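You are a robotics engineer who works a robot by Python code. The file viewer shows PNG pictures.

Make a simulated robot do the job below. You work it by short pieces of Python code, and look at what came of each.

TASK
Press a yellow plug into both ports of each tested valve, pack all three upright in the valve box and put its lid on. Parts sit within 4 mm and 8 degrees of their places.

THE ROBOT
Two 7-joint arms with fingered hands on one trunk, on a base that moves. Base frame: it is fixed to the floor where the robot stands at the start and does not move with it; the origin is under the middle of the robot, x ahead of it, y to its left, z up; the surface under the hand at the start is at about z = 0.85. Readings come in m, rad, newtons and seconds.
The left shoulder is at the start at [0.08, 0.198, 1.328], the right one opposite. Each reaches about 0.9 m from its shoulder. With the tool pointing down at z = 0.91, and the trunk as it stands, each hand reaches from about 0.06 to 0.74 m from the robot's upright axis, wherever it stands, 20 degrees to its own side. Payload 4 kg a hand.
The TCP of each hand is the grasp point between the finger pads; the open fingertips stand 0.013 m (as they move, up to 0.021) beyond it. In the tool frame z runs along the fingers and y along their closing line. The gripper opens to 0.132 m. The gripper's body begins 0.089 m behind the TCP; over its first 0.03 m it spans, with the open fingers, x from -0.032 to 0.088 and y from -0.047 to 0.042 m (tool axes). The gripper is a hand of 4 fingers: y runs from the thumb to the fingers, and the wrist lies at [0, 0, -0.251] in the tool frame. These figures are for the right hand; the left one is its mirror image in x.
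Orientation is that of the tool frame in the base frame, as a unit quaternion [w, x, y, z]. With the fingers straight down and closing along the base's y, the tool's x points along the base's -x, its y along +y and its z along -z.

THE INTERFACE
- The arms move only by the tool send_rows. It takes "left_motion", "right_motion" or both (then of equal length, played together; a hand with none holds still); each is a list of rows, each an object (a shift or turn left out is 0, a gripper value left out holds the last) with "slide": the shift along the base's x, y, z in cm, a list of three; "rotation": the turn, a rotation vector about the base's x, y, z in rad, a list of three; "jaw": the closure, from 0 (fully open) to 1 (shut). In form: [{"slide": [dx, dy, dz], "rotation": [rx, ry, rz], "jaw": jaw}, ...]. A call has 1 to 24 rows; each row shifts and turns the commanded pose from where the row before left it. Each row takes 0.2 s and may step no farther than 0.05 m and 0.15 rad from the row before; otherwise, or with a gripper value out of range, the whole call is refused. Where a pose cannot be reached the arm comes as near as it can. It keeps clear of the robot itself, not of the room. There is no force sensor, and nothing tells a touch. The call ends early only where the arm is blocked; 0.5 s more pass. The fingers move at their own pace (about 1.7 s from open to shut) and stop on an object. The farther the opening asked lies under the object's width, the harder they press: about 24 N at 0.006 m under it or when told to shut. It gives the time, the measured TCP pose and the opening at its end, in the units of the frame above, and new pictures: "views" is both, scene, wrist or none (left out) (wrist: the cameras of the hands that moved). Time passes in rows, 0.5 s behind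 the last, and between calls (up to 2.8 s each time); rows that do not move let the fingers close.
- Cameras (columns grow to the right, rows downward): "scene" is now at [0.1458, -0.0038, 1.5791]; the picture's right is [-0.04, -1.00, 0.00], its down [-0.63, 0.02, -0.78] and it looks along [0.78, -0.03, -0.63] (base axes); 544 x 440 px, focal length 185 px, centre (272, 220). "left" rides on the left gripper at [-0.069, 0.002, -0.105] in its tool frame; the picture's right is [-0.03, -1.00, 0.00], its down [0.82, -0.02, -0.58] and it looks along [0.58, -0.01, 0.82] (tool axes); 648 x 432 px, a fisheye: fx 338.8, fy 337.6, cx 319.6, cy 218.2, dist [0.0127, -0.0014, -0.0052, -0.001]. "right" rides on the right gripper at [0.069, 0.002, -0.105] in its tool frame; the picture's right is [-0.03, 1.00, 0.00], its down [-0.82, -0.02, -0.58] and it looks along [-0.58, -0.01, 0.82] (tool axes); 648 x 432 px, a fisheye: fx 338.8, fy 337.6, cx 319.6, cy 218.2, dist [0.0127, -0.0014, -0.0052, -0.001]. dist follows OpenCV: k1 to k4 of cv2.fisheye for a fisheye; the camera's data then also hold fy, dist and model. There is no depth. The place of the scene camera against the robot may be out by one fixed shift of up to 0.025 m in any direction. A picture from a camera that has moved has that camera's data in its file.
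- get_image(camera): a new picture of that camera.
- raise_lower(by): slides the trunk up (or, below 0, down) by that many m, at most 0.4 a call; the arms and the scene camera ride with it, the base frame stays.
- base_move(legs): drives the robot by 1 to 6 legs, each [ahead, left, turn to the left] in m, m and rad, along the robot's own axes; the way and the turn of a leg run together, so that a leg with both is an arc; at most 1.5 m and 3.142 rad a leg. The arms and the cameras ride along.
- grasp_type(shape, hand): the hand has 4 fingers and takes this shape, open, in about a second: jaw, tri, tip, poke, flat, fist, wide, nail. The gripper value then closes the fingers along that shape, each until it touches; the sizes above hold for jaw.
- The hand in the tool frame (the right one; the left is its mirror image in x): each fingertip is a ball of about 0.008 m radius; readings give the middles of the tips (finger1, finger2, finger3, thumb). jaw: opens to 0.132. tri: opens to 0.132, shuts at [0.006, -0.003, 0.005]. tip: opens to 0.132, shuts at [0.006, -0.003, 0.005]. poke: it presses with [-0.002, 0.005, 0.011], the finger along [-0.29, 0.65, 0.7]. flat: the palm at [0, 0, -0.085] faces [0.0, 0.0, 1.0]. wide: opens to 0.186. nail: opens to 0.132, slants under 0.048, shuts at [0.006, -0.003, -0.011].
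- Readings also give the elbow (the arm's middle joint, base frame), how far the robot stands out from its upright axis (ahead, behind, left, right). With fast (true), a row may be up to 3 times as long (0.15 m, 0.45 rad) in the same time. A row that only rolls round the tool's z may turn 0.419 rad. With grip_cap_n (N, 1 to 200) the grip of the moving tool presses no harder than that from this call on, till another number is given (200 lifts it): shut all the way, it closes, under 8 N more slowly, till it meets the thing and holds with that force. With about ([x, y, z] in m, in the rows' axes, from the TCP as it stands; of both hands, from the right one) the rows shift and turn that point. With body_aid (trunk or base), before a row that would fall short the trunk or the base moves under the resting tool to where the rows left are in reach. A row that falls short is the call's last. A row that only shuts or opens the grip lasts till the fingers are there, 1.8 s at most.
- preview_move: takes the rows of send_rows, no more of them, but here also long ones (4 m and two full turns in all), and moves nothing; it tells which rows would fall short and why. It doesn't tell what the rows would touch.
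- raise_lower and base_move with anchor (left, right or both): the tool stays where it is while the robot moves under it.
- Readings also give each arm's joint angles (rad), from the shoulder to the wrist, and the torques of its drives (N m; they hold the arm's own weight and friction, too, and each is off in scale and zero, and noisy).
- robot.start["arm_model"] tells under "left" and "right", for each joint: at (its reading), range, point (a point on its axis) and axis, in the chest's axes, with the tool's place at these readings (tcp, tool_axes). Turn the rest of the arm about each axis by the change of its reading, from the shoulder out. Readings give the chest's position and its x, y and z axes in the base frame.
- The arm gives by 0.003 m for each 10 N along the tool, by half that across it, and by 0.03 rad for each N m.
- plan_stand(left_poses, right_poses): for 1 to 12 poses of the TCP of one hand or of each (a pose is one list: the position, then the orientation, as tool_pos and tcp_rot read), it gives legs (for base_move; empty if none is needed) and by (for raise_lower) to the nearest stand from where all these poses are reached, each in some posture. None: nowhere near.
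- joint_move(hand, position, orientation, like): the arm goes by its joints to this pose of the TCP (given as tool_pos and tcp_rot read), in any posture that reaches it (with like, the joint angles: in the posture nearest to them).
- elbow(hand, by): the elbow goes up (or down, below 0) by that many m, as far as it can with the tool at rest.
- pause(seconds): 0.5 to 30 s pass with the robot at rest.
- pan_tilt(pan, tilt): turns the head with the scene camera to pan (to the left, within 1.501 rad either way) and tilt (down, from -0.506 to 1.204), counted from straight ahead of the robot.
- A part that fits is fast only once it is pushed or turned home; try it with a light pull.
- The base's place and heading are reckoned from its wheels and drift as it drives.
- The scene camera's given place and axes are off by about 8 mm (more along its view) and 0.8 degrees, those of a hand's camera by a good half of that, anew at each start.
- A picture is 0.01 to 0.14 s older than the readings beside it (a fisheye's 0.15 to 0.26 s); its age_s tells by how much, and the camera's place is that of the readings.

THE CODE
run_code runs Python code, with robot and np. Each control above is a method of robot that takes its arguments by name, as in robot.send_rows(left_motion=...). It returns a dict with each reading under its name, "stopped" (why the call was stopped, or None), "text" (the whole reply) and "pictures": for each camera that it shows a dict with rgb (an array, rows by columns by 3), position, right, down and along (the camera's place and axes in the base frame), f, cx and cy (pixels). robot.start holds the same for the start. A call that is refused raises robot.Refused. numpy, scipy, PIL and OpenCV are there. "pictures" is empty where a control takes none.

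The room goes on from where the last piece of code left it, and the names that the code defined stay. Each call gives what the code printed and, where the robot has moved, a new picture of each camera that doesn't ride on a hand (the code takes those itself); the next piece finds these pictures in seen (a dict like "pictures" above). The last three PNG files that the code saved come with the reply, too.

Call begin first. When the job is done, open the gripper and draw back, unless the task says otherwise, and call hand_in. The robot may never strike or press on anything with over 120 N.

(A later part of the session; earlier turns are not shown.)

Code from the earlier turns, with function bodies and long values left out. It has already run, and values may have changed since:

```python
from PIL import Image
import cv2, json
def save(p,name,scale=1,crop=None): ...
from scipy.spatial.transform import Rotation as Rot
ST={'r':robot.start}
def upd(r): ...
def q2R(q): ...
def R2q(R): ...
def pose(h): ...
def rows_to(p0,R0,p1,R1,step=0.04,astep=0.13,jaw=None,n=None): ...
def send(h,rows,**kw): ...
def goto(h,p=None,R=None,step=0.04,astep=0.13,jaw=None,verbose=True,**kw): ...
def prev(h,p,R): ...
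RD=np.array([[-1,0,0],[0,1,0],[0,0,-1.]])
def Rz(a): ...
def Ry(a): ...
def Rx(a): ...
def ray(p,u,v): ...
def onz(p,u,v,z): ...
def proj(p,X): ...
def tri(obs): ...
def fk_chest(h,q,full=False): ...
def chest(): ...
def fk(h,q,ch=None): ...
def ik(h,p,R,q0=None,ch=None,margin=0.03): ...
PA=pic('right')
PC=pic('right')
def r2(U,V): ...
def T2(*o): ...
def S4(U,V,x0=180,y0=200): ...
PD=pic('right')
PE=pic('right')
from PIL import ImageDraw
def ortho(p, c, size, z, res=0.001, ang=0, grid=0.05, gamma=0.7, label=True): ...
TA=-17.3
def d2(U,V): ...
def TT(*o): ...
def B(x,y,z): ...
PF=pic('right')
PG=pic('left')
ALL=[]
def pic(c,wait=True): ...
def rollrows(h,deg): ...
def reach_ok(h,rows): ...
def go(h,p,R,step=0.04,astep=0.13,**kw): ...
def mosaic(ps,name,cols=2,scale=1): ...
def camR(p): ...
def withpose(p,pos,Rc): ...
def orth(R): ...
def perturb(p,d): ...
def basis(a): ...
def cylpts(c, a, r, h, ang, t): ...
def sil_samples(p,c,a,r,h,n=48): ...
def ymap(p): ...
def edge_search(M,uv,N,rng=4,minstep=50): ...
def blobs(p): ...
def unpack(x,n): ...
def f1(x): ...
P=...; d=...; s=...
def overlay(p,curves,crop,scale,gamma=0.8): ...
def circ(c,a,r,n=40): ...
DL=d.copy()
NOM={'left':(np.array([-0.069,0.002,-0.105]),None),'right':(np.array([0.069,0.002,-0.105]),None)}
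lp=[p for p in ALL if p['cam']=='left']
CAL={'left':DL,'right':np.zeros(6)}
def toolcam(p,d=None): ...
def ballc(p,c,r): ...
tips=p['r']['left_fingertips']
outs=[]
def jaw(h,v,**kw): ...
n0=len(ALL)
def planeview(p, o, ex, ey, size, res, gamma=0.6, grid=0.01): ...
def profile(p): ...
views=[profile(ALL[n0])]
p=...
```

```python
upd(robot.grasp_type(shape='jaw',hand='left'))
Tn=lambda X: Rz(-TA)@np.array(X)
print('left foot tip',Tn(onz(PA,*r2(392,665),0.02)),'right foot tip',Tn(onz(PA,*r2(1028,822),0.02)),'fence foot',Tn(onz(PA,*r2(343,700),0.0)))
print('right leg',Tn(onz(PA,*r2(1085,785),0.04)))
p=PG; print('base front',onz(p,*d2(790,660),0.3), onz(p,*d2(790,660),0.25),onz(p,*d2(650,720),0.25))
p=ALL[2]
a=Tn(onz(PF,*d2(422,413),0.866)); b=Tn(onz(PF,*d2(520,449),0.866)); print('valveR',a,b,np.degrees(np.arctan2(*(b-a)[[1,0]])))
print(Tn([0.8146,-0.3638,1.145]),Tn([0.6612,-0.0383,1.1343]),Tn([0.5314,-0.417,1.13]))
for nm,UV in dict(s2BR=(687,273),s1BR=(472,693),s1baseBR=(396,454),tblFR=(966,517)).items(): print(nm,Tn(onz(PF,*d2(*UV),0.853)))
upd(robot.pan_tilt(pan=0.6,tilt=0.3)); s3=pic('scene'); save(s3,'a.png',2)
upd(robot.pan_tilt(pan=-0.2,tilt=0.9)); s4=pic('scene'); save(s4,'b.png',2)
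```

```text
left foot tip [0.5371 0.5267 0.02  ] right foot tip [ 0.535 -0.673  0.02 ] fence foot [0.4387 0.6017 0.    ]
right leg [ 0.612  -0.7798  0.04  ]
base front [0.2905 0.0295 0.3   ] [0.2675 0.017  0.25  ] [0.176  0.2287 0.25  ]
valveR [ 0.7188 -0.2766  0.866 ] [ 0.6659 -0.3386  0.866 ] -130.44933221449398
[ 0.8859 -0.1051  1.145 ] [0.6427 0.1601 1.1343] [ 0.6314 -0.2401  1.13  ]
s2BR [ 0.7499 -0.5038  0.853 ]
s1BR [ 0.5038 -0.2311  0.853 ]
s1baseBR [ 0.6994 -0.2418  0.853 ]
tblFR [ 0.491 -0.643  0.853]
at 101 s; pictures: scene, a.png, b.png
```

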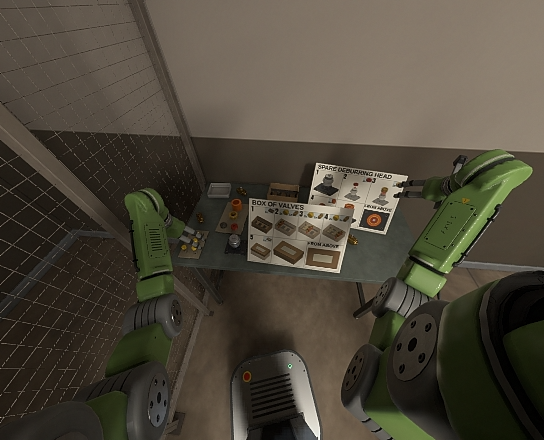

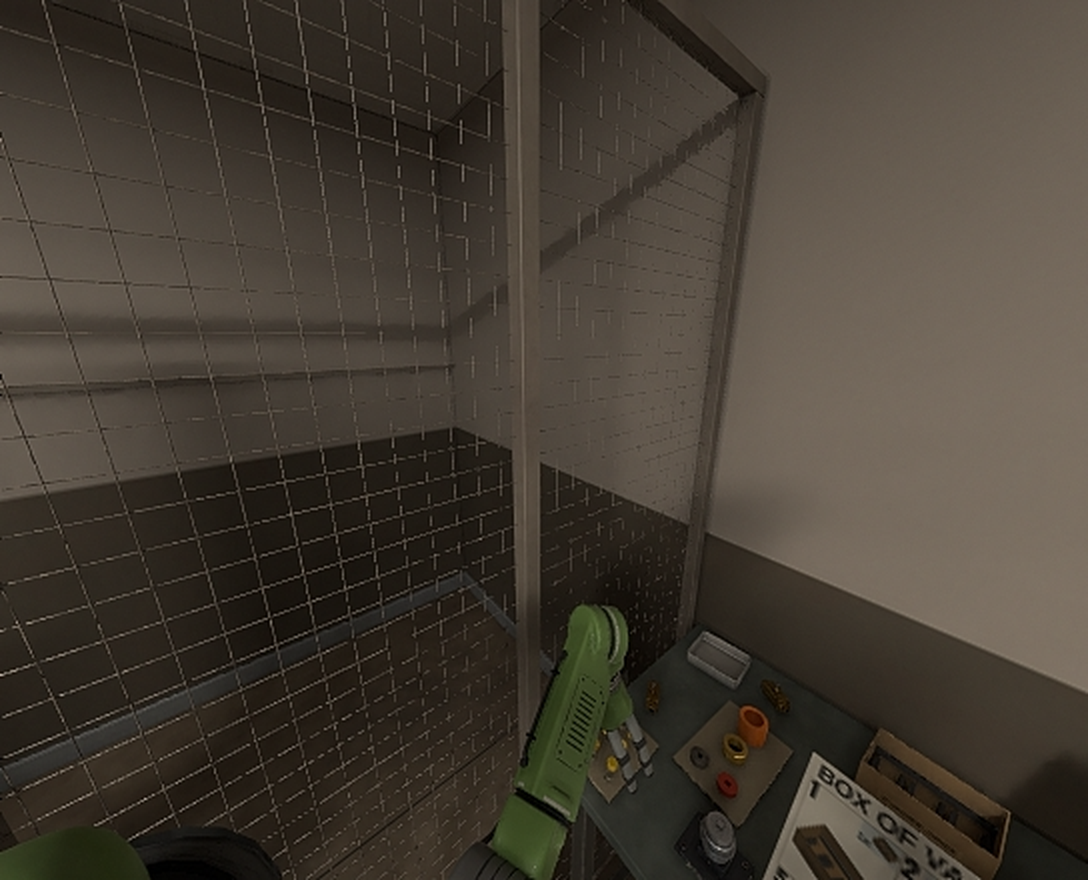

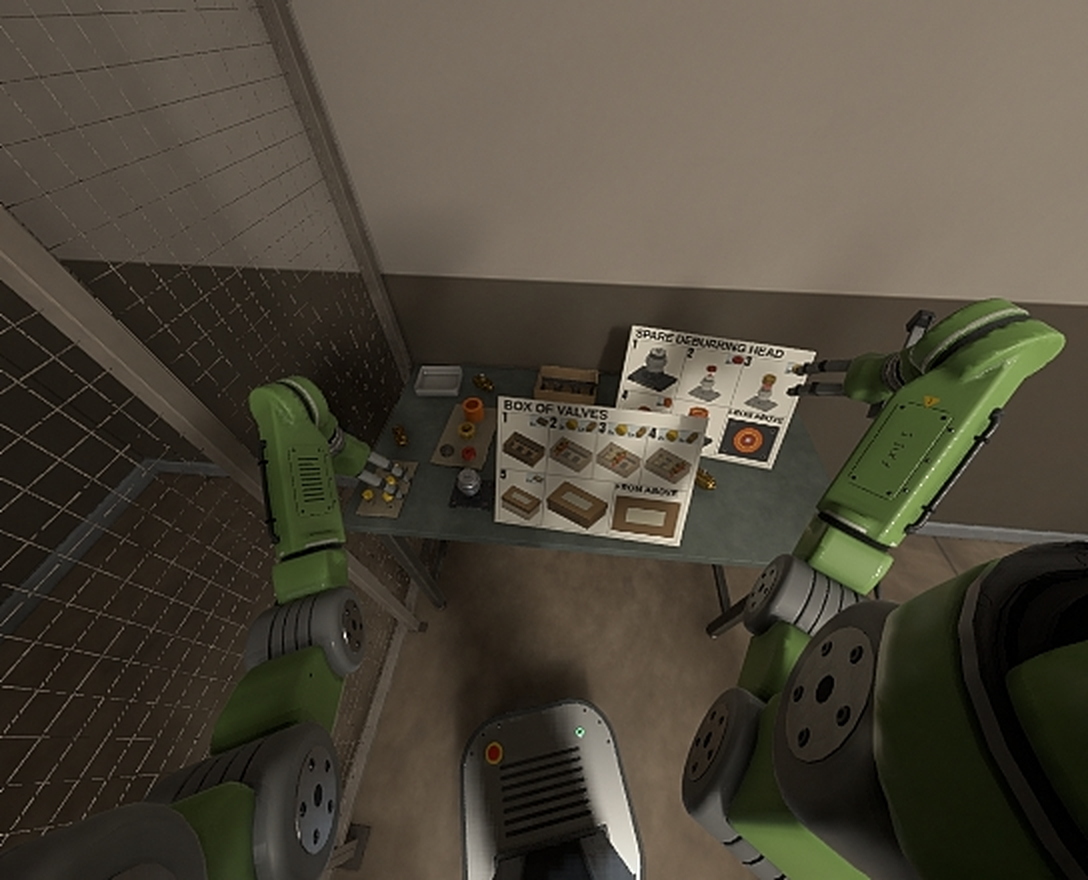

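```python
import time
OFF=np.zeros(3)  # correction: T = Rz(-TA)@base - OFF
def Tn(X): return np.array(X)@Rz(TA)-OFF
def B(x,y,z): return Rz(TA)@(np.array([x,y,z])+OFF)
def quad_pts(a,b,c,d,n=25):
    s=np.linspace(0,1,n); a,b,c,d=map(np.array,(a,b,c,d))
    return np.array([(1-v)*((1-u)*a+u*b)+v*((1-u)*d+u*c) for u in s for v in s])
def col_pts(x,y,r,z0,z1):
    a=np.linspace(0,2*np.pi,12,endpoint=False)
    return np.array([[x+r*np.cos(t),y+r*np.sin(t),z] for t in a for z in np.linspace(z0,z1,5)]+[[x,y,z1]])
from scipy.spatial import cKDTree
OBS={'sheet1':quad_pts((0.51,0.18,0.85),(0.50,-0.24,0.85),(0.63,-0.245,1.135),(0.643,0.17,1.135),41),
     'sheet2':quad_pts((0.81,-0.088,0.85),(0.745,-0.505,0.85),(0.835,-0.52,1.145),(0.895,-0.10,1.145),41),
     'head':col_pts(0.575,0.262,0.028,0.85,0.955),'orange':col_pts(0.84,0.315,0.03,0.85,0.915)}
KD={k:cKDTree(v) for k,v in OBS.items()}
def spheres(h,q,ch=None,opening=0.132):
    c,C=ch or chest(); p,R,J=fk_chest(h,q,True); J=J@C.T+c; p=c+C@p; R=C@R
    S=[]
    def seg(a,b,r,n,nm):
        for t in np.linspace(0,1,n): S.append((a+(b-a)*t,r,nm))
    seg(J[1],J[2],0.07,3,'upper');seg(J[2],J[3],0.065,4,'mid');seg(J[3],J[4],0.055,3,'elbow');seg(J[4],J[5],0.05,6,'fore');seg(J[5],J[5],0.06,1,'wrist');seg(J[5],p-R[:,2]*0.14,0.045,4,'wrist2')
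    S.append((p-R[:,2]*0.105,0.048,'palm'))
    sx=-1 if h=='left' else 1
    S.append((p+R@[sx*0.069,0,-0.11],0.025,'cam'))
    w=opening/2+0.008
    for xx in (-0.018,0.018):
        for s in (-1,1):
            kn=0.042+(w-0.018)*0.3
            seg(p+R@[xx,s*w,0.005],p+R@[xx,s*kn,-0.043],0.010,4,'finger'); seg(p+R@[xx,s*kn,-0.043],p+R@[xx,s*0.032,-0.085],0.012,3,'finger')
    return np.array([s[0] for s in S]),np.array([s[1] for s in S]),[s[2] for s in S]
def clear(h,q=None,ch=None,opening=None,show=True):
    if q is None: q=ST['r'][h+'_joint angles']
    if opening is None: opening=ST['r'][h+'_opening']
    P,r,nm=spheres(h,q,ch,opening); P=Tn(P); out={}
    for k,t in KD.items():
        d=t.query(P)[0]-r; i=d.argmin(); out[k]=(round(float(d[i]),3),nm[i])
    d=0.59-P[:,1]-r; d=np.where(np.abs(P[:,0]-0.44)<0.06,d-0.015,d); i=d.argmin(); out['fence']=(round(float(d[i]),3),nm[i])
    d=1.09-P[:,0]-r; i=d.argmin(); out['wall']=(round(float(d[i]),3),nm[i])
    d=np.hypot(np.maximum(0.478-P[:,0],0),np.maximum(P[:,2]-0.85,0))-r; d=np.where(np.array(nm)=='finger',9,d); i=d.argmin(); out['table']=(round(float(d[i]),3),nm[i])
    if show: print(h,{k:v for k,v in out.items() if v[0]<0.08})
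    return out
def armgap(ql=None,qr=None,ch=None,ol=0.03,orr=0.03):
    P1,r1,n1=spheres('left',ST['r']['left_joint angles'] if ql is None else ql,ch,ol);P2,r2_,n2=spheres('right',ST['r']['right_joint angles'] if qr is None else qr,ch,orr)
    D=np.linalg.norm(P1[:,None]-P2[None],axis=2)-r1[:,None]-r2_[None]; i,j=np.unravel_index(D.argmin(),D.shape); return round(float(D[i,j]),3),n1[i],n2[j]
clear('left');clear('right')
cv=[]
for h in ('left','right'):
    P,r,nm=spheres(h,ST['r'][h+'_joint angles'])
    cv+=[(ballc(s4,P[i],r[i]),'red') for i in range(len(P)) if nm[i]!='finger' and (P[i]-s4['position'])@s4['along']>0.15]
for k in ('sheet1','sheet2'):
    v=OBS[k][[0,40,-1,-41,0]]; cv.append((np.array([B(*x) for x in v]),'cyan'))
save(overlay(s4,cv,(0,0,544,440),2),'a.png')
```

```text
left {'fence': (0.07, 'finger')}
right {}
at 101 s; pictures: a.png
```

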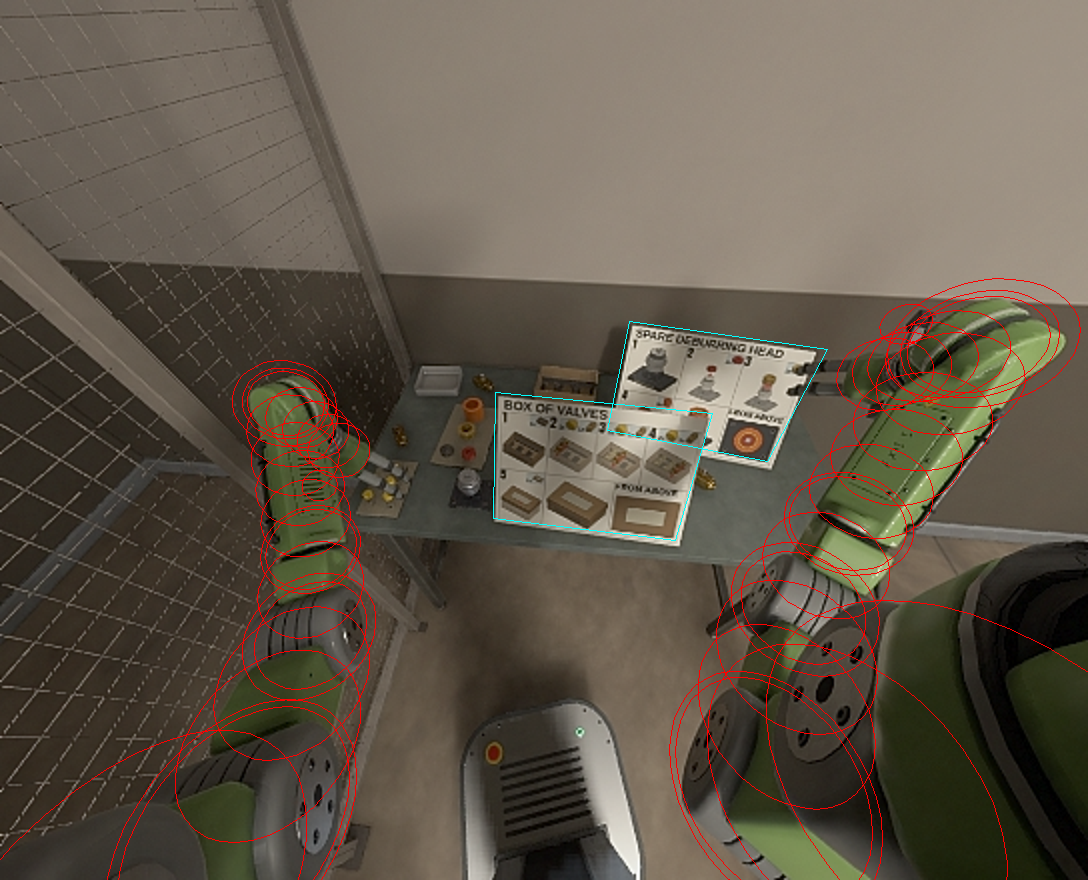

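```python
def pathcheck(h,p,R,n=5,opening=None,start=None):
    p0,R0=pose(h); q=np.array(ST['r'][h+'_joint angles'])
    if start is not None: p0,R0,q=start
    rv=Rot.from_matrix(R@R0.T).as_rotvec(); worst={}
    for t in np.linspace(0,1,n+1)[1:]:
        q,e=ik(h,p0+(np.array(p)-p0)*t,Rot.from_rotvec(rv*t).as_matrix()@R0,q,margin=0.0)
        for k,v in clear(h,q,opening=opening,show=False).items():
            if k not in worst or v[0]<worst[k][0]: worst[k]=v
    return worst,q,e
def sg(h,p=None,R=None,mind=0.015,opening=None,**kw):
    p0,R0=pose(h)
    if R is None: R=R0
    if p is None: p=p0
    w,q,e=pathcheck(h,p,R,opening=opening)
    bad={k:v for k,v in w.items() if v[0]<mind}
    if bad: print('TOO CLOSE, not moved',bad,q); return None
    r=go(h,p,R,**kw)
    if r is not None: clear(h)
    return r
def look(h,target,dist,tilt,az,roll,off=(0,0)):
    # tool with z tilted by tilt toward azimuth az (T frame), camera axis through target
    R=Rz(TA+az)@Ry(-tilt)@RD@Rz(roll)
    cp,cR=NOM[h]; ax=cR@np.array([off[0],off[1],1.]); ax/=np.linalg.norm(ax)
    return np.array(target)-R@ax*dist-R@cp,R
VR=B(0.692,-0.308,0.868)
upd(robot.raise_lower(by=-0.04))
n0=len(ALL)
for args in [(0.27,30,-10,180),(0.24,10,-10,180),(0.24,10,-10,220)]:
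    p,R=look('right',VR,*args,off=(0,-0.2)); print(Tn(p))
    if sg('right',p,R): pic('right')
mosaic(ALL[n0:],'a.png'); print(ST['r']['right_joint angles'])
```

```text
[ 0.657  -0.3026  1.0111]
TOO CLOSE, not moved {'sheet1': (0.002, 'palm')} [ 0.5842 -0.17    1.01    1.173   2.6327  1.8005 -2.2312]
[ 0.7002 -0.3099  0.9855]
right at [ 0.5772 -0.5034  0.9847] err mm [ 0.8527  0.719  -0.7581] ang 0.27 open 0.132 t 105.0
right {'sheet1': (0.03, 'wrist2'), 'sheet2': (0.075, 'cam')}
[ 0.6902 -0.3268  0.9842]
right at [ 0.5623 -0.5207  0.985 ] err mm [ 0.4865 -3.472   0.759 ] ang 0.43 open 0.132 t 107.2
right {'sheet1': (0.045, 'wrist2'), 'sheet2': (0.049, 'finger')}
[0.604, 0.38, 0.747, 0.716, 2.482, 2.047, -1.681]
at 108 s; pictures: scene, a.png
```

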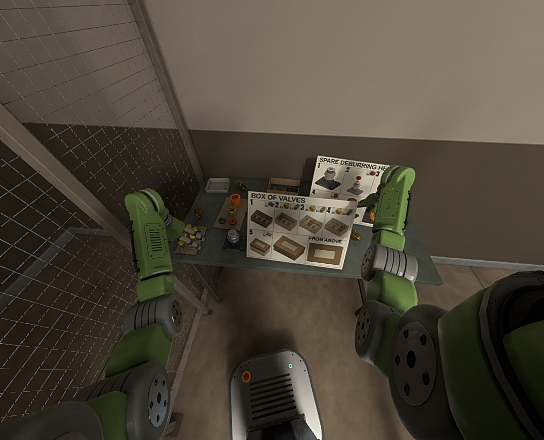

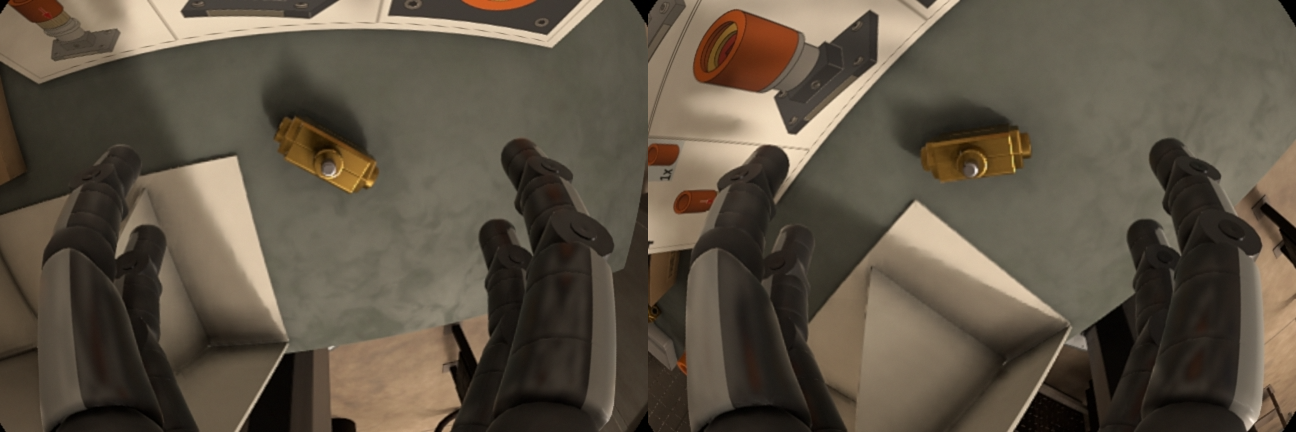

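```python
n1=len(ALL)
for pT,tilt,az,roll in [((0.64,-0.36,0.97),10,-10,270),((0.62,-0.37,0.935),15,0,310),((0.60,-0.37,0.915),25,5,325),((0.58,-0.35,0.95),20,-10,360),((0.58,-0.40,1.05),10,-10,400),((0.66,-0.45,1.0),5,-10,280)]:
    if sg('right',B(*pT),Rz(TA+az)@Ry(-tilt)@RD@Rz(roll)): pic('right')
mosaic(ALL[n1:],'a.png'); print(ST['r']['right_joint angles'])
```

```text
right at [ 0.5032 -0.534   0.9693] err mm [-0.792   0.0338 -0.7   ] ang 0.17 open 0.132 t 109.4
right {'sheet1': (0.067, 'palm'), 'sheet2': (0.079, 'finger')}
right at [ 0.4799 -0.5371  0.9339] err mm [-2.023   0.5339 -1.1   ] ang 0.15 open 0.132 t 111.5
right {'sheet1': (0.067, 'finger')}
right at [ 0.4629 -0.531   0.9157] err mm [0.0722 0.6864 0.7   ] ang 0.15 open 0.132 t 112.9
right {'sheet1': (0.06, 'finger')}
right at [ 0.4501 -0.5068  0.9495] err mm [ 0.4199 -0.1563 -0.5   ] ang 0.55 open 0.132 t 115.2
right {'sheet1': (0.031, 'finger')}
right at [ 0.4341 -0.5541  1.0481] err mm [-0.7113  0.2817 -1.9   ] ang 0.28 open 0.132 t 118.0
right {}
right at [ 0.4971 -0.6246  1.0004] err mm [0.7766 1.3098 0.4   ] ang 0.17 open 0.132 t 122.9
right {'sheet2': (0.052, 'finger')}
[0.815, 0.611, 0.639, 0.517, 2.475, 2.07, -0.859]
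at 123 s; pictures: scene, a.png
```

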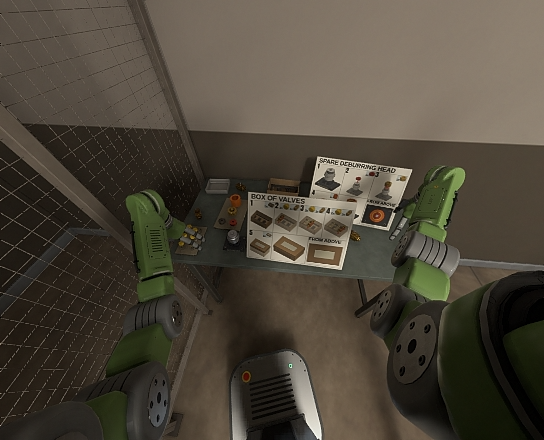

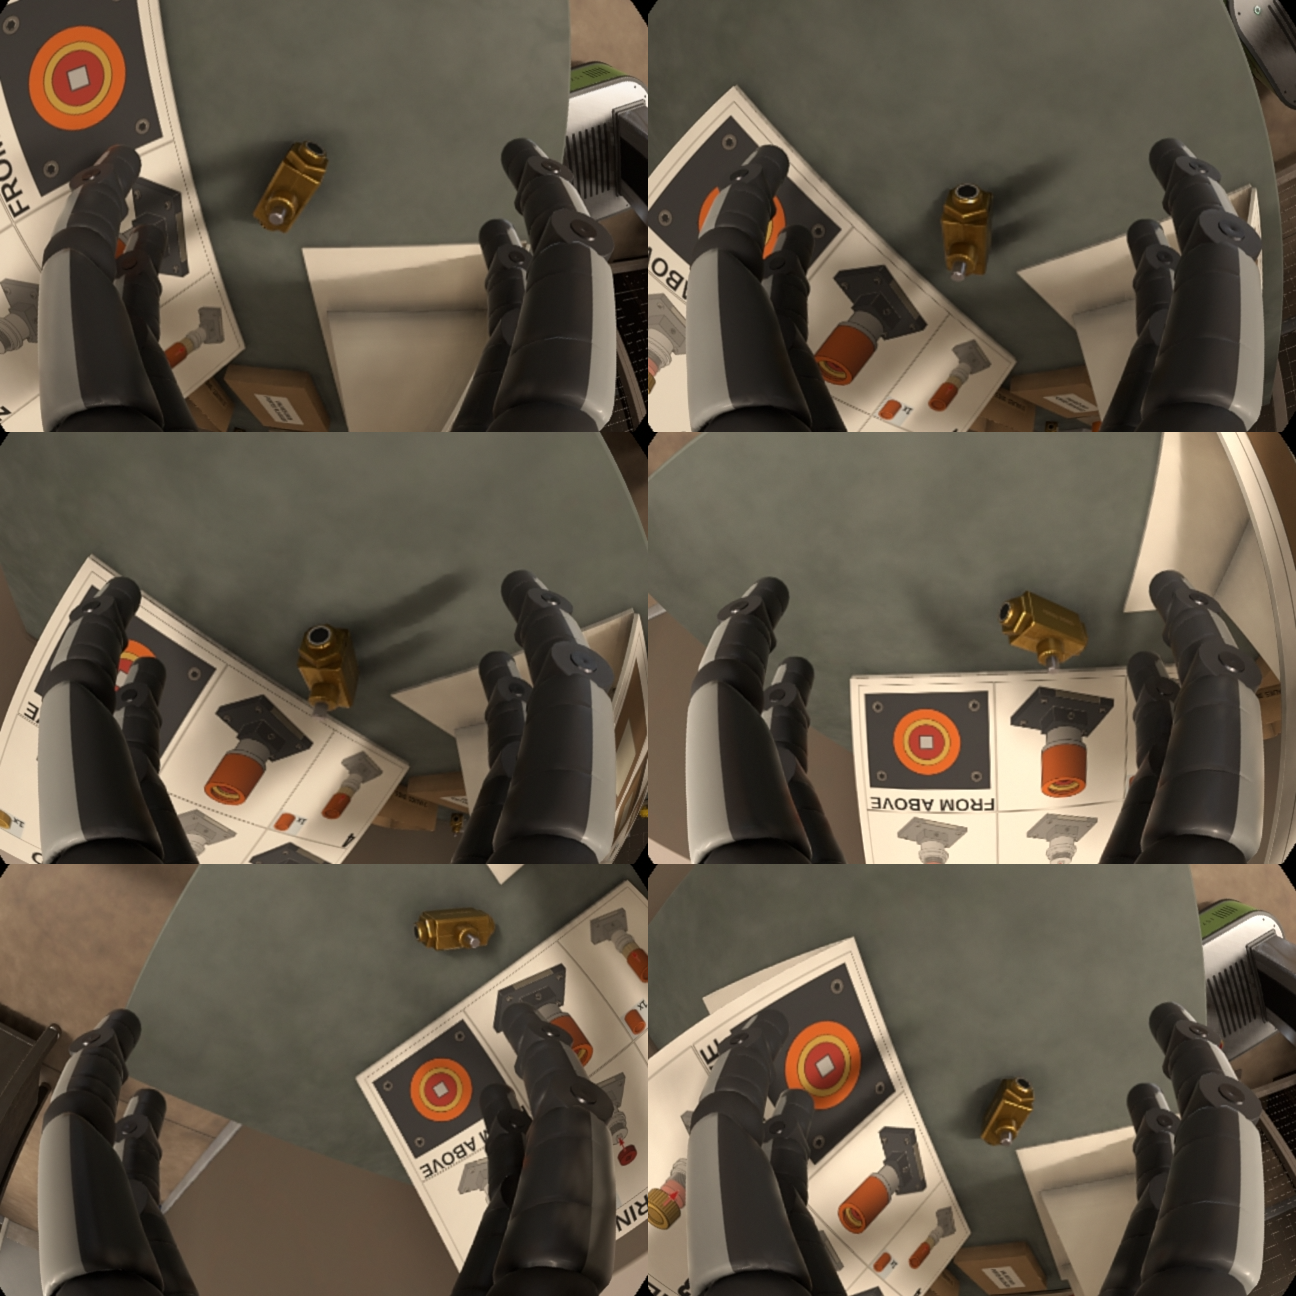

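```python
from scipy.sparse import lil_matrix
def plane_from(a,b,d):
    a,b,d=map(np.array,(a,b,d)); ex=(b-a)/np.linalg.norm(b-a); ey=d-a-ex*((d-a)@ex); h=np.linalg.norm(ey); ey/=h
    return (a+ex*np.linalg.norm(b-a)/2+ey*h/2,ex,ey,(np.linalg.norm(b-a)+0.04,h+0.04))
def rect(p,pl,res):
    o,ex,ey,size=pl; W=int(size[0]/res);H=int(size[1]/res)
    a=(np.arange(W)+.5)*res-size[0]/2;b=(np.arange(H)+.5)*res-size[1]/2
    A,Bb=np.meshgrid(a,b); P=o+A.reshape(-1,1)*ex+Bb.reshape(-1,1)*ey
    uv=proj(p,P).astype(np.float32); U=uv[:,0].reshape(H,W);V=uv[:,1].reshape(H,W)
    g=cv2.cvtColor(p['rgb'],cv2.COLOR_RGB2GRAY).astype(np.float32)
    im=cv2.remap(g,U,V,cv2.INTER_CUBIC)
    ok=(U>3)&(U<644)&(V>3)&(V<428)
    if p['cam'] in FM: ok&=cv2.remap(FM[p['cam']],U,V,cv2.INTER_NEAREST)==0
    n=np.cross(ex,ey); D=P-p['position']; L=np.linalg.norm(D,axis=1); q=(np.abs(D@n)/L/L*339).reshape(H,W)  # px per m (worst direction)
    ok&=q>500
    return im,ok,q
def fingermask(c):
    m=np.zeros((432,648),np.uint8)
    if c=='right': polys=[[(35,432),(35,250),(65,170),(105,138),(145,145),(135,215),(172,225),(170,330),(200,432)],[(450,432),(485,310),(475,220),(510,210),(497,140),(540,135),(575,165),(618,230),(622,432)]]
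    else: polys=[[(40,432),(48,220),(80,160),(115,130),(155,140),(145,205),(172,215),(170,330),(210,432)],[(420,432),(465,310),(460,218),(492,205),(483,140),(520,138),(558,170),(582,240),(600,432)]]
    for P in polys: cv2.fillPoly(m,[np.array(P)],1)
    m[420:]=1
    return m
FM={c:fingermask(c) for c in ('left','right')}
def tracks(ps,pl,res=0.0006,hw=20,sr=22,nmax=120,thr=0.88):
    Rr=[rect(p,pl,res) for p in ps]; o,ex,ey,size=pl
    Rr=[(cv2.GaussianBlur(a,(0,0),1.5),cv2.erode(b.astype(np.uint8),np.ones((2*hw+1,2*hw+1)),borderValue=0),c) for a,b,c in Rr]
    Q=np.stack([b*c for a,b,c in Rr]); best=Q.argmax(0); out=[]
    for j,(im,ok,q) in enumerate(Rr):
        m=((best==j)&(ok>0)).astype(np.uint8)
        if m.sum()<100: continue
        pts=cv2.goodFeaturesToTrack(im,int(nmax*m.mean())+3,0.05,16,mask=m,blockSize=15)
        if pts is None: continue
        for x,y in pts.reshape(-1,2).astype(int):
            T=im[y-hw:y+hw+1,x-hw:x+hw+1]; X=lambda x,y:o+((x+.5)*res-size[0]/2)*ex+((y+.5)*res-size[1]/2)*ey
            ob=[(ps[j]['k'],proj(ps[j],X(x,y))[0])]
            for k,(im2,ok2,_) in enumerate(Rr):
                if k==j or not ok2[y,x]: continue
                x0=max(0,x-hw-sr);y0=max(0,y-hw-sr); Wn=im2[y0:y+hw+sr+1,x0:x+hw+sr+1]
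                c=cv2.matchTemplate(Wn,T,cv2.TM_CCOEFF_NORMED); _,mx,_,(u,v)=cv2.minMaxLoc(c)
                if mx<thr or not(0<u<c.shape[1]-1 and 0<v<c.shape[0]-1): continue
                du=0.5*(c[v,u-1]-c[v,u+1])/(c[v,u-1]-2*mx+c[v,u+1]);dv=0.5*(c[v-1,u]-c[v+1,u])/(c[v-1,u]-2*mx+c[v+1,u])
                ob.append((ps[k]['k'],proj(ps[k],X(x0+u+du+hw,y0+v+dv+hw))[0]))
            if len(ob)>=2: out.append((X(x,y),ob))
    return out
for p_,nm in ((PA,'PA'),(PC,'PC'),(PD,'PD'),(PE,'PE'),(PF,'PF')): p_['cam']='right';p_['id']=nm
RP=[PD,PF,PC]+[p for p in ALL if p['cam']=='right']
for k,p in enumerate(RP): p['k']=k
pl2=plane_from(B(0.888,-0.10,1.145),B(0.83,-0.51,1.145),B(0.81,-0.088,0.85))
mosaic([np.dstack([(a*(0.5+0.5*b)).clip(0,255)]*3) for a,b,c in [rect(p,pl2,0.0015) for p in RP]],'a.png',cols=4)
```

```text
at 123 s; pictures: a.png
```

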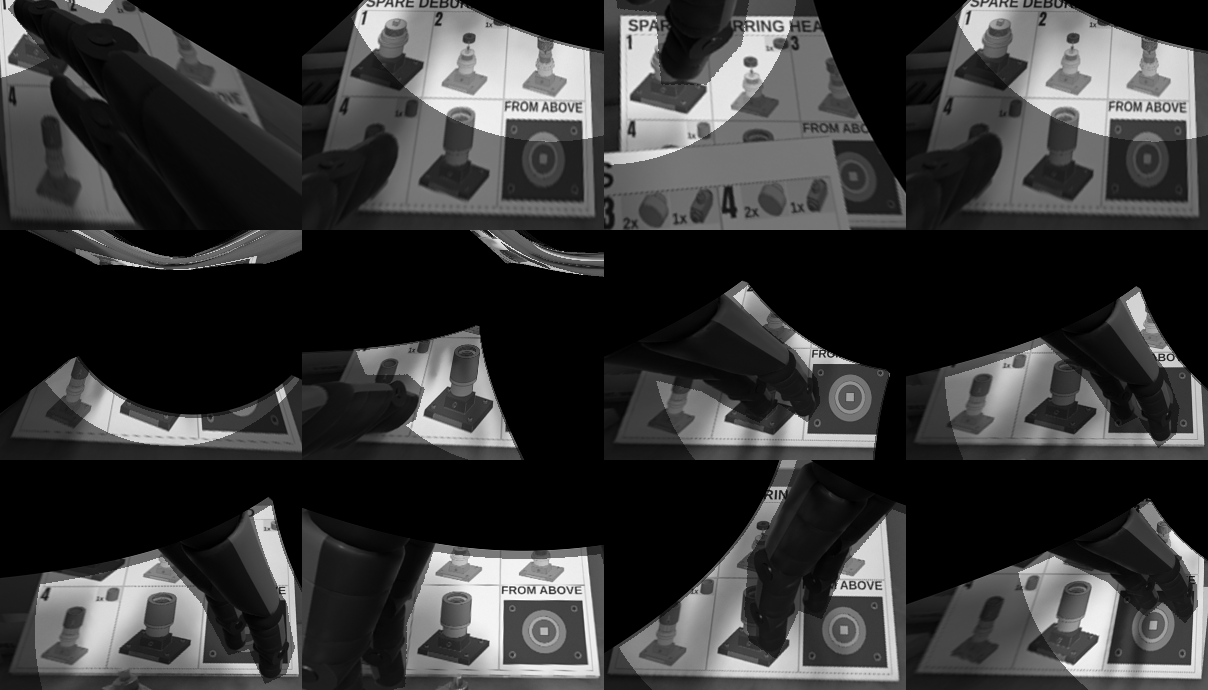

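```python
def rect(p,pl,res,qmin=280):
    o,ex,ey,size=pl; W=int(size[0]/res);H=int(size[1]/res)
    a=(np.arange(W)+.5)*res-size[0]/2;b=(np.arange(H)+.5)*res-size[1]/2
    A,Bb=np.meshgrid(a,b); P=o+A.reshape(-1,1)*ex+Bb.reshape(-1,1)*ey
    uv=proj(p,P).astype(np.float32); U=uv[:,0].reshape(H,W);V=uv[:,1].reshape(H,W)
    g=cv2.cvtColor(p['rgb'],cv2.COLOR_RGB2GRAY).astype(np.float32)
    im=cv2.remap(g,U,V,cv2.INTER_CUBIC)
    n=np.cross(ex,ey); D=P-p['position']; L=np.linalg.norm(D,axis=1); q=(np.abs(D@n)/L/L*339).reshape(H,W)
    ok=(U>3)&(U<644)&(V>3)&(V<428)&((D@p['along']/L).reshape(H,W)>0.45)&(q>qmin)
    if p['cam'] in FM: ok&=cv2.remap(FM[p['cam']],U,V,cv2.INTER_NEAREST)==0
    return im,ok,q
def BA(ps,trs,pls,d0,dp0=None,extra=None):
    # points restricted to planes (each plane: 3 params)
    n=len(ps); npl=len(pls); pts=[];oi=[];ok_=[];uv=[];pi=[]
    for m,tr in enumerate(trs):
        o,ex,ey,_=pls[m]
        for X,ob in tr:
            for k,u in ob: oi.append(len(pts));ok_.append(k);uv.append(u)
            pts.append([(X-o)@ex,(X-o)@ey]);pi.append(m)
    pts=np.array(pts);oi=np.array(oi);ok_=np.array(ok_);uv=np.array(uv);pi=np.array(pi)
    O=np.array([p[0] for p in pls])[pi];EX=np.array([p[1] for p in pls])[pi];EY=np.array([p[2] for p in pls])[pi];NN=np.cross(EX,EY)
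    na=6+6*n+3*npl
    def res(a,ab):
        d=a[:6];dp=a[6:6+6*n].reshape(n,6);pp=a[6+6*n:].reshape(npl,3)[pi]
        X=O+ab[:,:1]*EX+ab[:,1:]*EY+NN*(pp[:,0]+pp[:,1]*ab[:,0]+pp[:,2]*ab[:,1])[:,None]
        r=np.zeros_like(uv)
        for k in range(n):
            m=ok_==k
            if m.any(): r[m]=proj(perturb(ps[k],d+dp[k]),X[oi[m]])-uv[m]
        return r
    a=np.r_[d0,np.zeros(6*n) if dp0 is None else dp0.ravel(),np.zeros(3*npl)]
    sig=np.r_[[.005]*3,[.008]*3,np.tile([.0008]*3+[.002]*3,n),[1]*3*npl]
    for it in range(14):
        r=res(a,pts); e=np.linalg.norm(r,axis=1); sc=max(0.5,6*0.6**it); w=1/np.sqrt(1+(e/sc)**2)/0.8
        Ja=np.stack([((res(a+1e-6*np.eye(na)[i],pts)-r)/1e-6*w[:,None]).ravel() for i in range(na)],1)
        Jp=np.zeros((len(uv)*2,pts.size))
        for c in range(2):
            dd=np.zeros(2);dd[c]=1e-6; g=(res(a,pts+dd)-r)/1e-6*w[:,None]
            Jp[2*np.arange(len(uv)),2*oi+c]=g[:,0];Jp[2*np.arange(len(uv))+1,2*oi+c]=g[:,1]
        J=np.hstack([Ja,Jp]); H=J.T@J; g=J.T@(r*w[:,None]).ravel()
        H[np.arange(na),np.arange(na)]+=1/sig**2; g[:na]+=a/sig**2
        if extra is not None:
            r0=extra(a[:6]); Je=np.stack([(extra(a[:6]+1e-6*np.eye(6)[i])-r0)/1e-6 for i in range(6)],1); H[:6,:6]+=Je.T@Je; g[:6]+=Je.T@r0
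        H+=1e-3*np.eye(len(H)); st=np.linalg.solve(H,g); a=a-st[:na]; pts=pts-st[na:].reshape(-1,2)
    sd=np.sqrt(np.diag(np.linalg.inv(H))[:6])
    newpl=[]
    for m,(o,ex,ey,size) in enumerate(pls):
        pp=a[6+6*n+3*m:][:3]; nn=np.cross(ex,ey); e1=ex+nn*pp[1];e1/=np.linalg.norm(e1);e2=ey+nn*pp[2];e2-=e1*(e2@e1);e2/=np.linalg.norm(e2); newpl.append((o+nn*pp[0],e1,e2,size))
    print('npts',len(pts),'nobs',len(uv),'median',np.median(e).round(2),'d',a[:6]*1000,'sd',sd*1000,'per view',np.bincount(ok_[e<1],minlength=n))
    return a[:6],a[6:6+6*n].reshape(n,6),newpl
RP=[PD,PC]+[p for p in ALL if p['cam']=='right']
for k,p in enumerate(RP): p['k']=k
dR=np.zeros(6);dpR=np.zeros((len(RP),6));pls=[pl2]
for it in range(3):
    cur=[perturb(p,dR+dpR[k]) for k,p in enumerate(RP)]
    trs=[tracks(cur,pls[0],res=0.0008,hw=16,sr=35 if it==0 else 8,thr=0.85)]
    dR,dpR,pls=BA(RP,trs,pls,dR,dpR)
print(dpR*1000, Tn(pls[0][0]),pls[0][1]@Rz(TA),pls[0][2]@Rz(TA))
```

```text
npts 50 nobs 204 median 0.3 d [-0.8434  0.0107  6.9334 -7.3892  6.8736 -5.5   ] sd [0.7584 1.474  1.6691 1.8609 2.4297 2.5042] per view [ 0 15 19 11 10 12 15 19 30 23 21]
npts 64 nobs 250 median 0.15 d [-1.3733 -0.1664  7.1802 -8.7455  8.2512 -4.5429] sd [0.6076 1.316  1.4584 1.6001 1.7173 1.8507] per view [16 29 53 10  9  8 15 23 33 18 24]
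npts 68 nobs 260 median 0.14 d [-1.381  -0.2301  7.2206 -8.7811  8.2296 -4.5111] sd [0.5991 1.3008 1.4535 1.5762 1.7071 1.8439] per view [17 32 55 10  8  8 17 24 34 20 24]
[[ 0.2671  0.4415  0.0485 -0.471   0.445   0.8183]
 [ 0.346   0.473  -0.0069 -1.0348  0.7024 -0.9868]
 [-0.3103 -0.3978  0.1009  0.7309 -0.3421  0.4876]
 [-0.471   0.3797  0.0563 -0.4836 -0.4427 -0.6747]
 [-0.0548 -0.1652  0.0667  0.1268 -0.0392  0.2366]
 [-0.2635  0.2695 -0.4572 -0.5977 -0.6385 -0.1995]
 [-0.1138 -0.4654  0.0132  0.868  -0.1826  0.1635]
 [ 0.1634  0.1352  0.2696  0.1816  0.2752 -0.2943]
 [-0.3376 -0.0511  0.2625  0.2973 -0.5169  0.9316]
 [ 0.2657 -0.1158  0.0675 -0.4263  0.4523 -0.9438]
 [ 0.4734 -0.5094 -0.2362  0.26    0.8015  0.1795]] [ 0.8492 -0.3036  0.9893] [-0.1496 -0.9887  0.0018] [-0.4928  0.073  -0.8671]
at 123 s; pictures: none, as the robot has not moved
```

```python
import inspect
src_sig=[.0008,.002]
def BA2(ps,trs,pls,d0,st=0.0008,sr=0.002):
    import types
    consts=list(BA.__code__.co_consts)
    consts=[st if c==0.0008 and isinstance(c,float) else sr if c==0.002 and isinstance(c,float) else c for c in consts]
    f=types.FunctionType(BA.__code__.replace(co_consts=tuple(consts)),globals(),argdefs=BA.__defaults__)
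    return f(ps,trs,pls,d0)
for st,sr in [(0.0008,0.002),(0.0003,0.0007),(0.00003,0.00005)]:
    o=BA2(RP,trs,pls,dR,st,sr)
CAL['right']=dR
rp=[p for p in ALL if p['cam']=='right']
print(np.array([p['tR'].T@(p['position']-p['tp']) for p in rp]).mean(0),np.array([p['tR'].T@(p['position']-p['tp']) for p in rp]).std(0))
NOM['right']=(NOM['right'][0],orth(np.mean([p['tR'].T@camR(p) for p in rp],0))); print(NOM['right'][1])
lp=[p for p in ALL if p['cam']=='left']
print(np.array([p['tR'].T@(p['position']-p['tp']) for p in lp]).mean(0))
p=rp[-1]; tips=[[0.018,0.074,0.005],[-0.018,0.074,0.005],[-0.018,-0.074,0.005],[0.018,-0.074,0.005]]
tc=toolcam(p); cv=[(ballc(tc,t,0.008),'red') for t in tips]
save(np.hstack([overlay(tc,cv,(70,120,190,280),5,0.5),overlay(tc,cv,(460,120,580,280),5,0.5)]),'a.png')
```

```text
npts 68 nobs 260 median 0.14 d [-1.381  -0.2301  7.2206 -8.7811  8.2296 -4.5111] sd [0.5991 1.3008 1.4535 1.5762 1.7071 1.8439] per view [17 32 55 10  8  8 17 24 34 20 24]
npts 68 nobs 260 median 0.23 d [-1.776  -0.7282  7.9488 -8.7088  9.0625 -4.7724] sd [0.403  0.745  0.7114 1.0729 1.0552 0.8567] per view [17 32 55 10  9  7 17 24 35 20 23]
npts 68 nobs 260 median 0.43 d [-2.1599 -1.1465  8.4247 -8.7013  9.7633 -5.5876] sd [0.3291 0.5628 0.512  0.9278 0.8864 0.6032] per view [11 28 52 10  9  6 17 25 34 16 23]
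[ 0.0696  0.0028 -0.1065] [0.0008 0.0011 0.0007]
[[-0.0259 -0.8162 -0.5772]
 [ 0.9997 -0.0207 -0.0155]
 [ 0.0007 -0.5774  0.8164]]
[-0.0695  0.0019 -0.1047]
at 123 s; pictures: a.png
```

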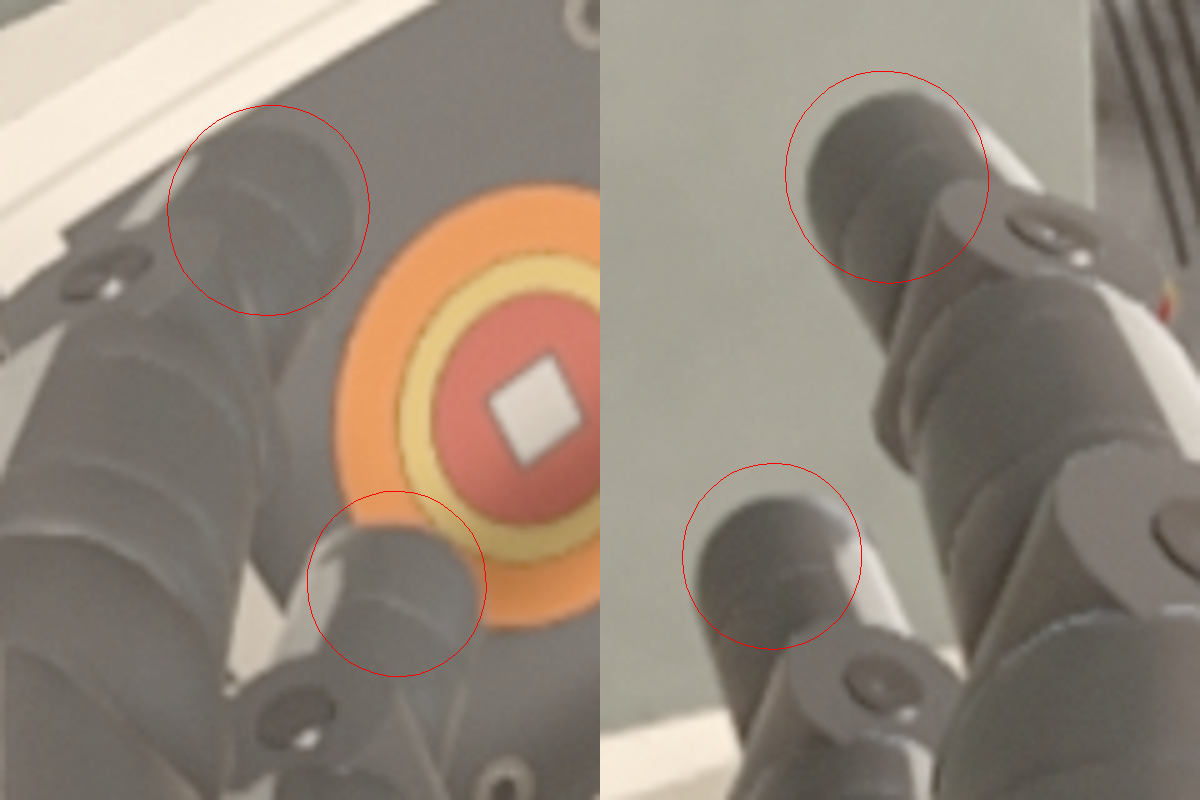

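```python
Hplug=np.linalg.inv(np.linalg.inv(s.jac.T@s.jac)[:6,:6]); Dplug=DL.copy()
sg('right',B(0.5,-0.45,1.06),Rz(TA-10)@Ry(-10)@RD@Rz(300))
n1=len(ALL)
for pT,tilt,az,roll in [((0.42,0.27,1.05),15,-10,-130),((0.40,0.12,1.05),20,-20,-175),((0.44,0.0,1.08),20,-30,-220),((0.46,0.02,1.12),35,-30,-270),((0.45,0.15,1.16),45,-15,-180),((0.50,0.17,1.15),45,-15,-100),((0.50,0.08,1.16),60,-25,-40),((0.46,0.05,1.10),60,-25,0)]:
    p0,R0=pose('left'); R=Rz(TA+az)@Ry(-tilt)@RD@Rz(roll)
    if sg('left',B(*pT),R): pic('left')
mosaic(ALL[n1:],'a.png',cols=3,scale=0.7); print(ST['r']['left_joint angles'])
```

```text
right at [ 0.3404 -0.5811  1.0598] err mm [-3.1617 -2.7702 -0.2   ] ang 0.18 open 0.132 t 125.5
right {}
left at [0.4834 0.1345 1.0494] err mm [ 2.1092  1.612  -0.6   ] ang 0.33 open 0.1319 t 127.6
left {}
left at [ 0.4169 -0.0074  1.0493] err mm [-0.6893 -3.0213 -0.7   ] ang 0.5 open 0.1319 t 129.5
left {}
left at [ 0.4196 -0.1334  1.0844] err mm [-0.4948 -2.5551  4.4   ] ang 0.3 open 0.1319 t 131.5
left {}
left at [ 0.4434 -0.1147  1.1186] err mm [-1.7375  2.9972 -1.4   ] ang 0.2 open 0.1319 t 133.8
left {}
left at [0.4765 0.0081 1.16  ] err mm [ 2.2514 -1.2954  0.    ] ang 0.35 open 0.1319 t 137.0
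left {}
left at [0.5275 0.0128 1.1486] err mm [-0.4341 -0.8219 -1.4   ] ang 0.49 open 0.1319 t 140.7
left {}
left at [ 0.5012 -0.073   1.1599] err mm [ 0.0296 -0.6934 -0.1   ] ang 0.23 open 0.1319 t 143.8
left {}
left at [ 0.4543 -0.0894  1.1012] err mm [ 0.2413 -0.3456  1.2   ] ang 0.54 open 0.1319 t 145.8
left {}
[-0.585, -0.37, 0.527, 2.138, 2.843, 1.492, -2.126]
at 146 s; pictures: scene, a.png
```

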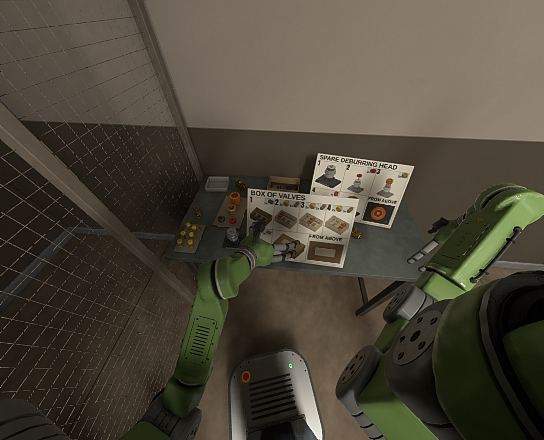

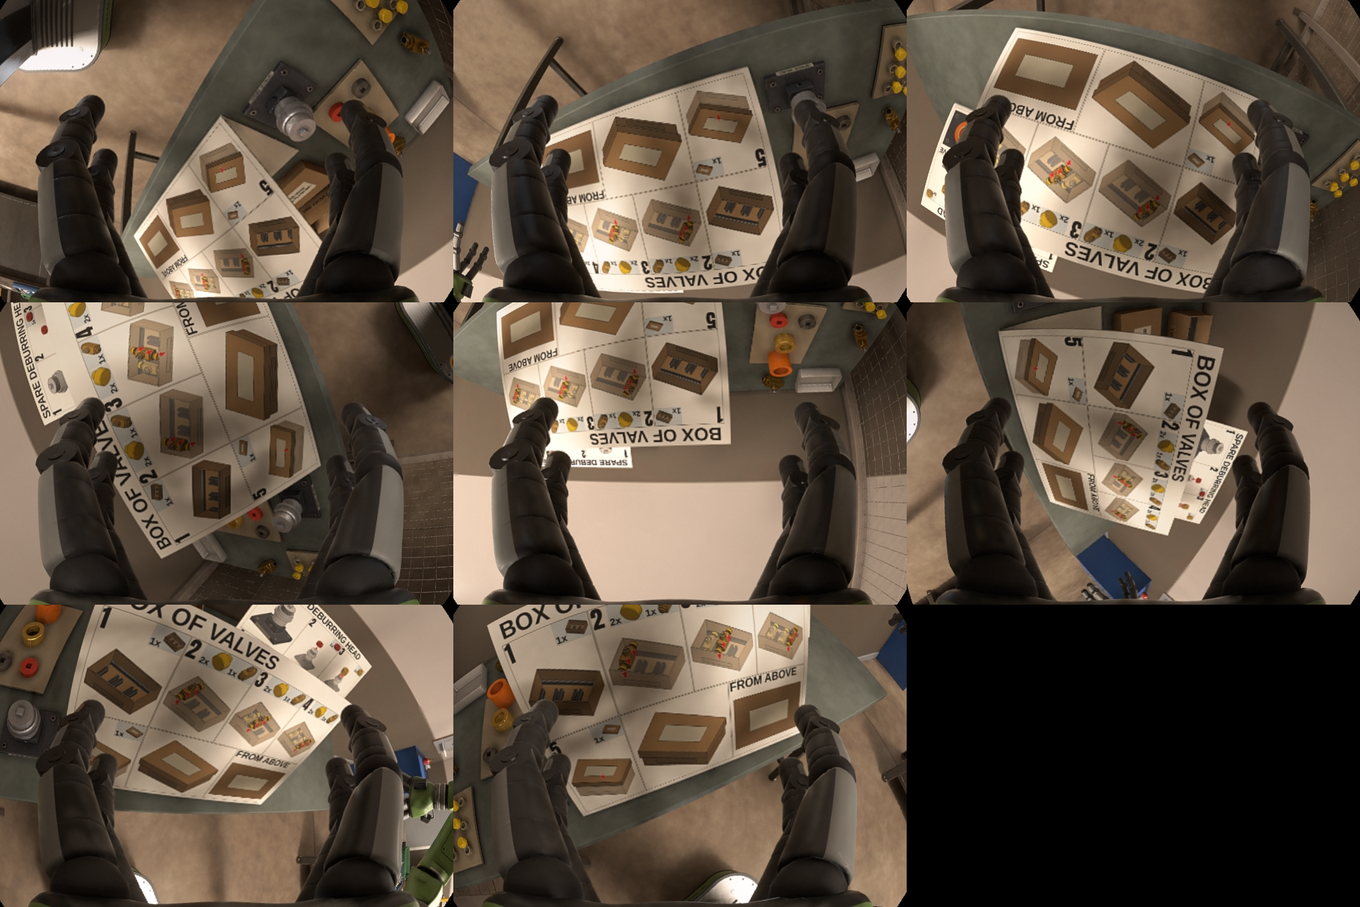

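```python
LP2=ALL[n1:]
for k,p in enumerate(LP2): p['k']=k
pl1=plane_from(B(0.643,0.17,1.135),B(0.63,-0.245,1.135),B(0.51,0.18,0.85))
dL=DL.copy();dpL=np.zeros((len(LP2),6));plsL=[pl1]
for it in range(3):
    cur=[perturb(p,dL+dpL[k]) for k,p in enumerate(LP2)]
    trsL=[tracks(cur,plsL[0],res=0.0008,hw=16,sr=30 if it==0 else 8,thr=0.85)]
    dL,dpL,plsL=BA(LP2,trsL,plsL,dL,dpL)
print(dpL*1000)
Lc=np.linalg.cholesky(Hplug).T
dL2,_,_=BA(LP2,trsL,plsL,dL,dpL,extra=lambda d:0.7*Lc@(d-Dplug))
o,ex,ey,size=plsL[0]
ims=[planeview(perturb(LP2[k],dL+dpL[k]),o,ex,ey,(0.46,0.35),0.00035,gamma=0.8,grid=0) for k in (3,7)]
save(ims[0],'a.png');save(ims[1],'b.png')
```

```text
npts 98 nobs 479 median 0.14 d [ 1.0017  0.0287  2.6797 -6.6687  0.4608  0.8855] sd [0.6049 0.8824 1.6143 1.4663 1.7176 3.1584] per view [41 58 57 53 67 64 71 58]
npts 95 nobs 495 median 0.1 d [ 0.991   0.0924  2.505  -6.4795  0.5361  0.944 ] sd [0.5866 0.8626 1.6096 1.3358 1.6639 3.1043] per view [43 65 62 51 65 83 72 52]
npts 95 nobs 500 median 0.1 d [ 0.9844  0.0948  2.493  -6.4577  0.569   0.875 ] sd [0.5837 0.8616 1.6094 1.3334 1.6561 3.1044] per view [43 66 63 51 67 83 73 52]
[[-0.1284  0.209   0.7277 -0.1885 -0.1015 -0.7792]
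 [ 0.4896 -0.2224  0.2526  0.7835  1.1491  0.0475]
 [ 0.1832 -0.322  -0.9748  0.6457  0.0807 -1.6866]
 [-0.5457  0.2925  0.2491 -0.2682 -0.7465 -0.2875]
 [-0.2919  0.7439 -0.1641 -1.0619 -1.2018  1.5999]
 [-0.2533 -0.7258 -0.1782  1.1565  0.8649 -0.6424]
 [-0.0326  0.0063 -0.3575 -0.5104  0.1446  0.5543]
 [ 0.6043  0.0209  0.5091 -0.9604 -0.1539  1.2486]]
npts 95 nobs 500 median 0.1 d [ 1.346   1.007   1.9189 -4.6128 -0.2773  2.535 ] sd [0.4444 0.6954 1.3385 1.165  1.4844 2.5154] per view [43 66 63 51 67 83 73 52]
at 146 s; pictures: a.png, b.png
```

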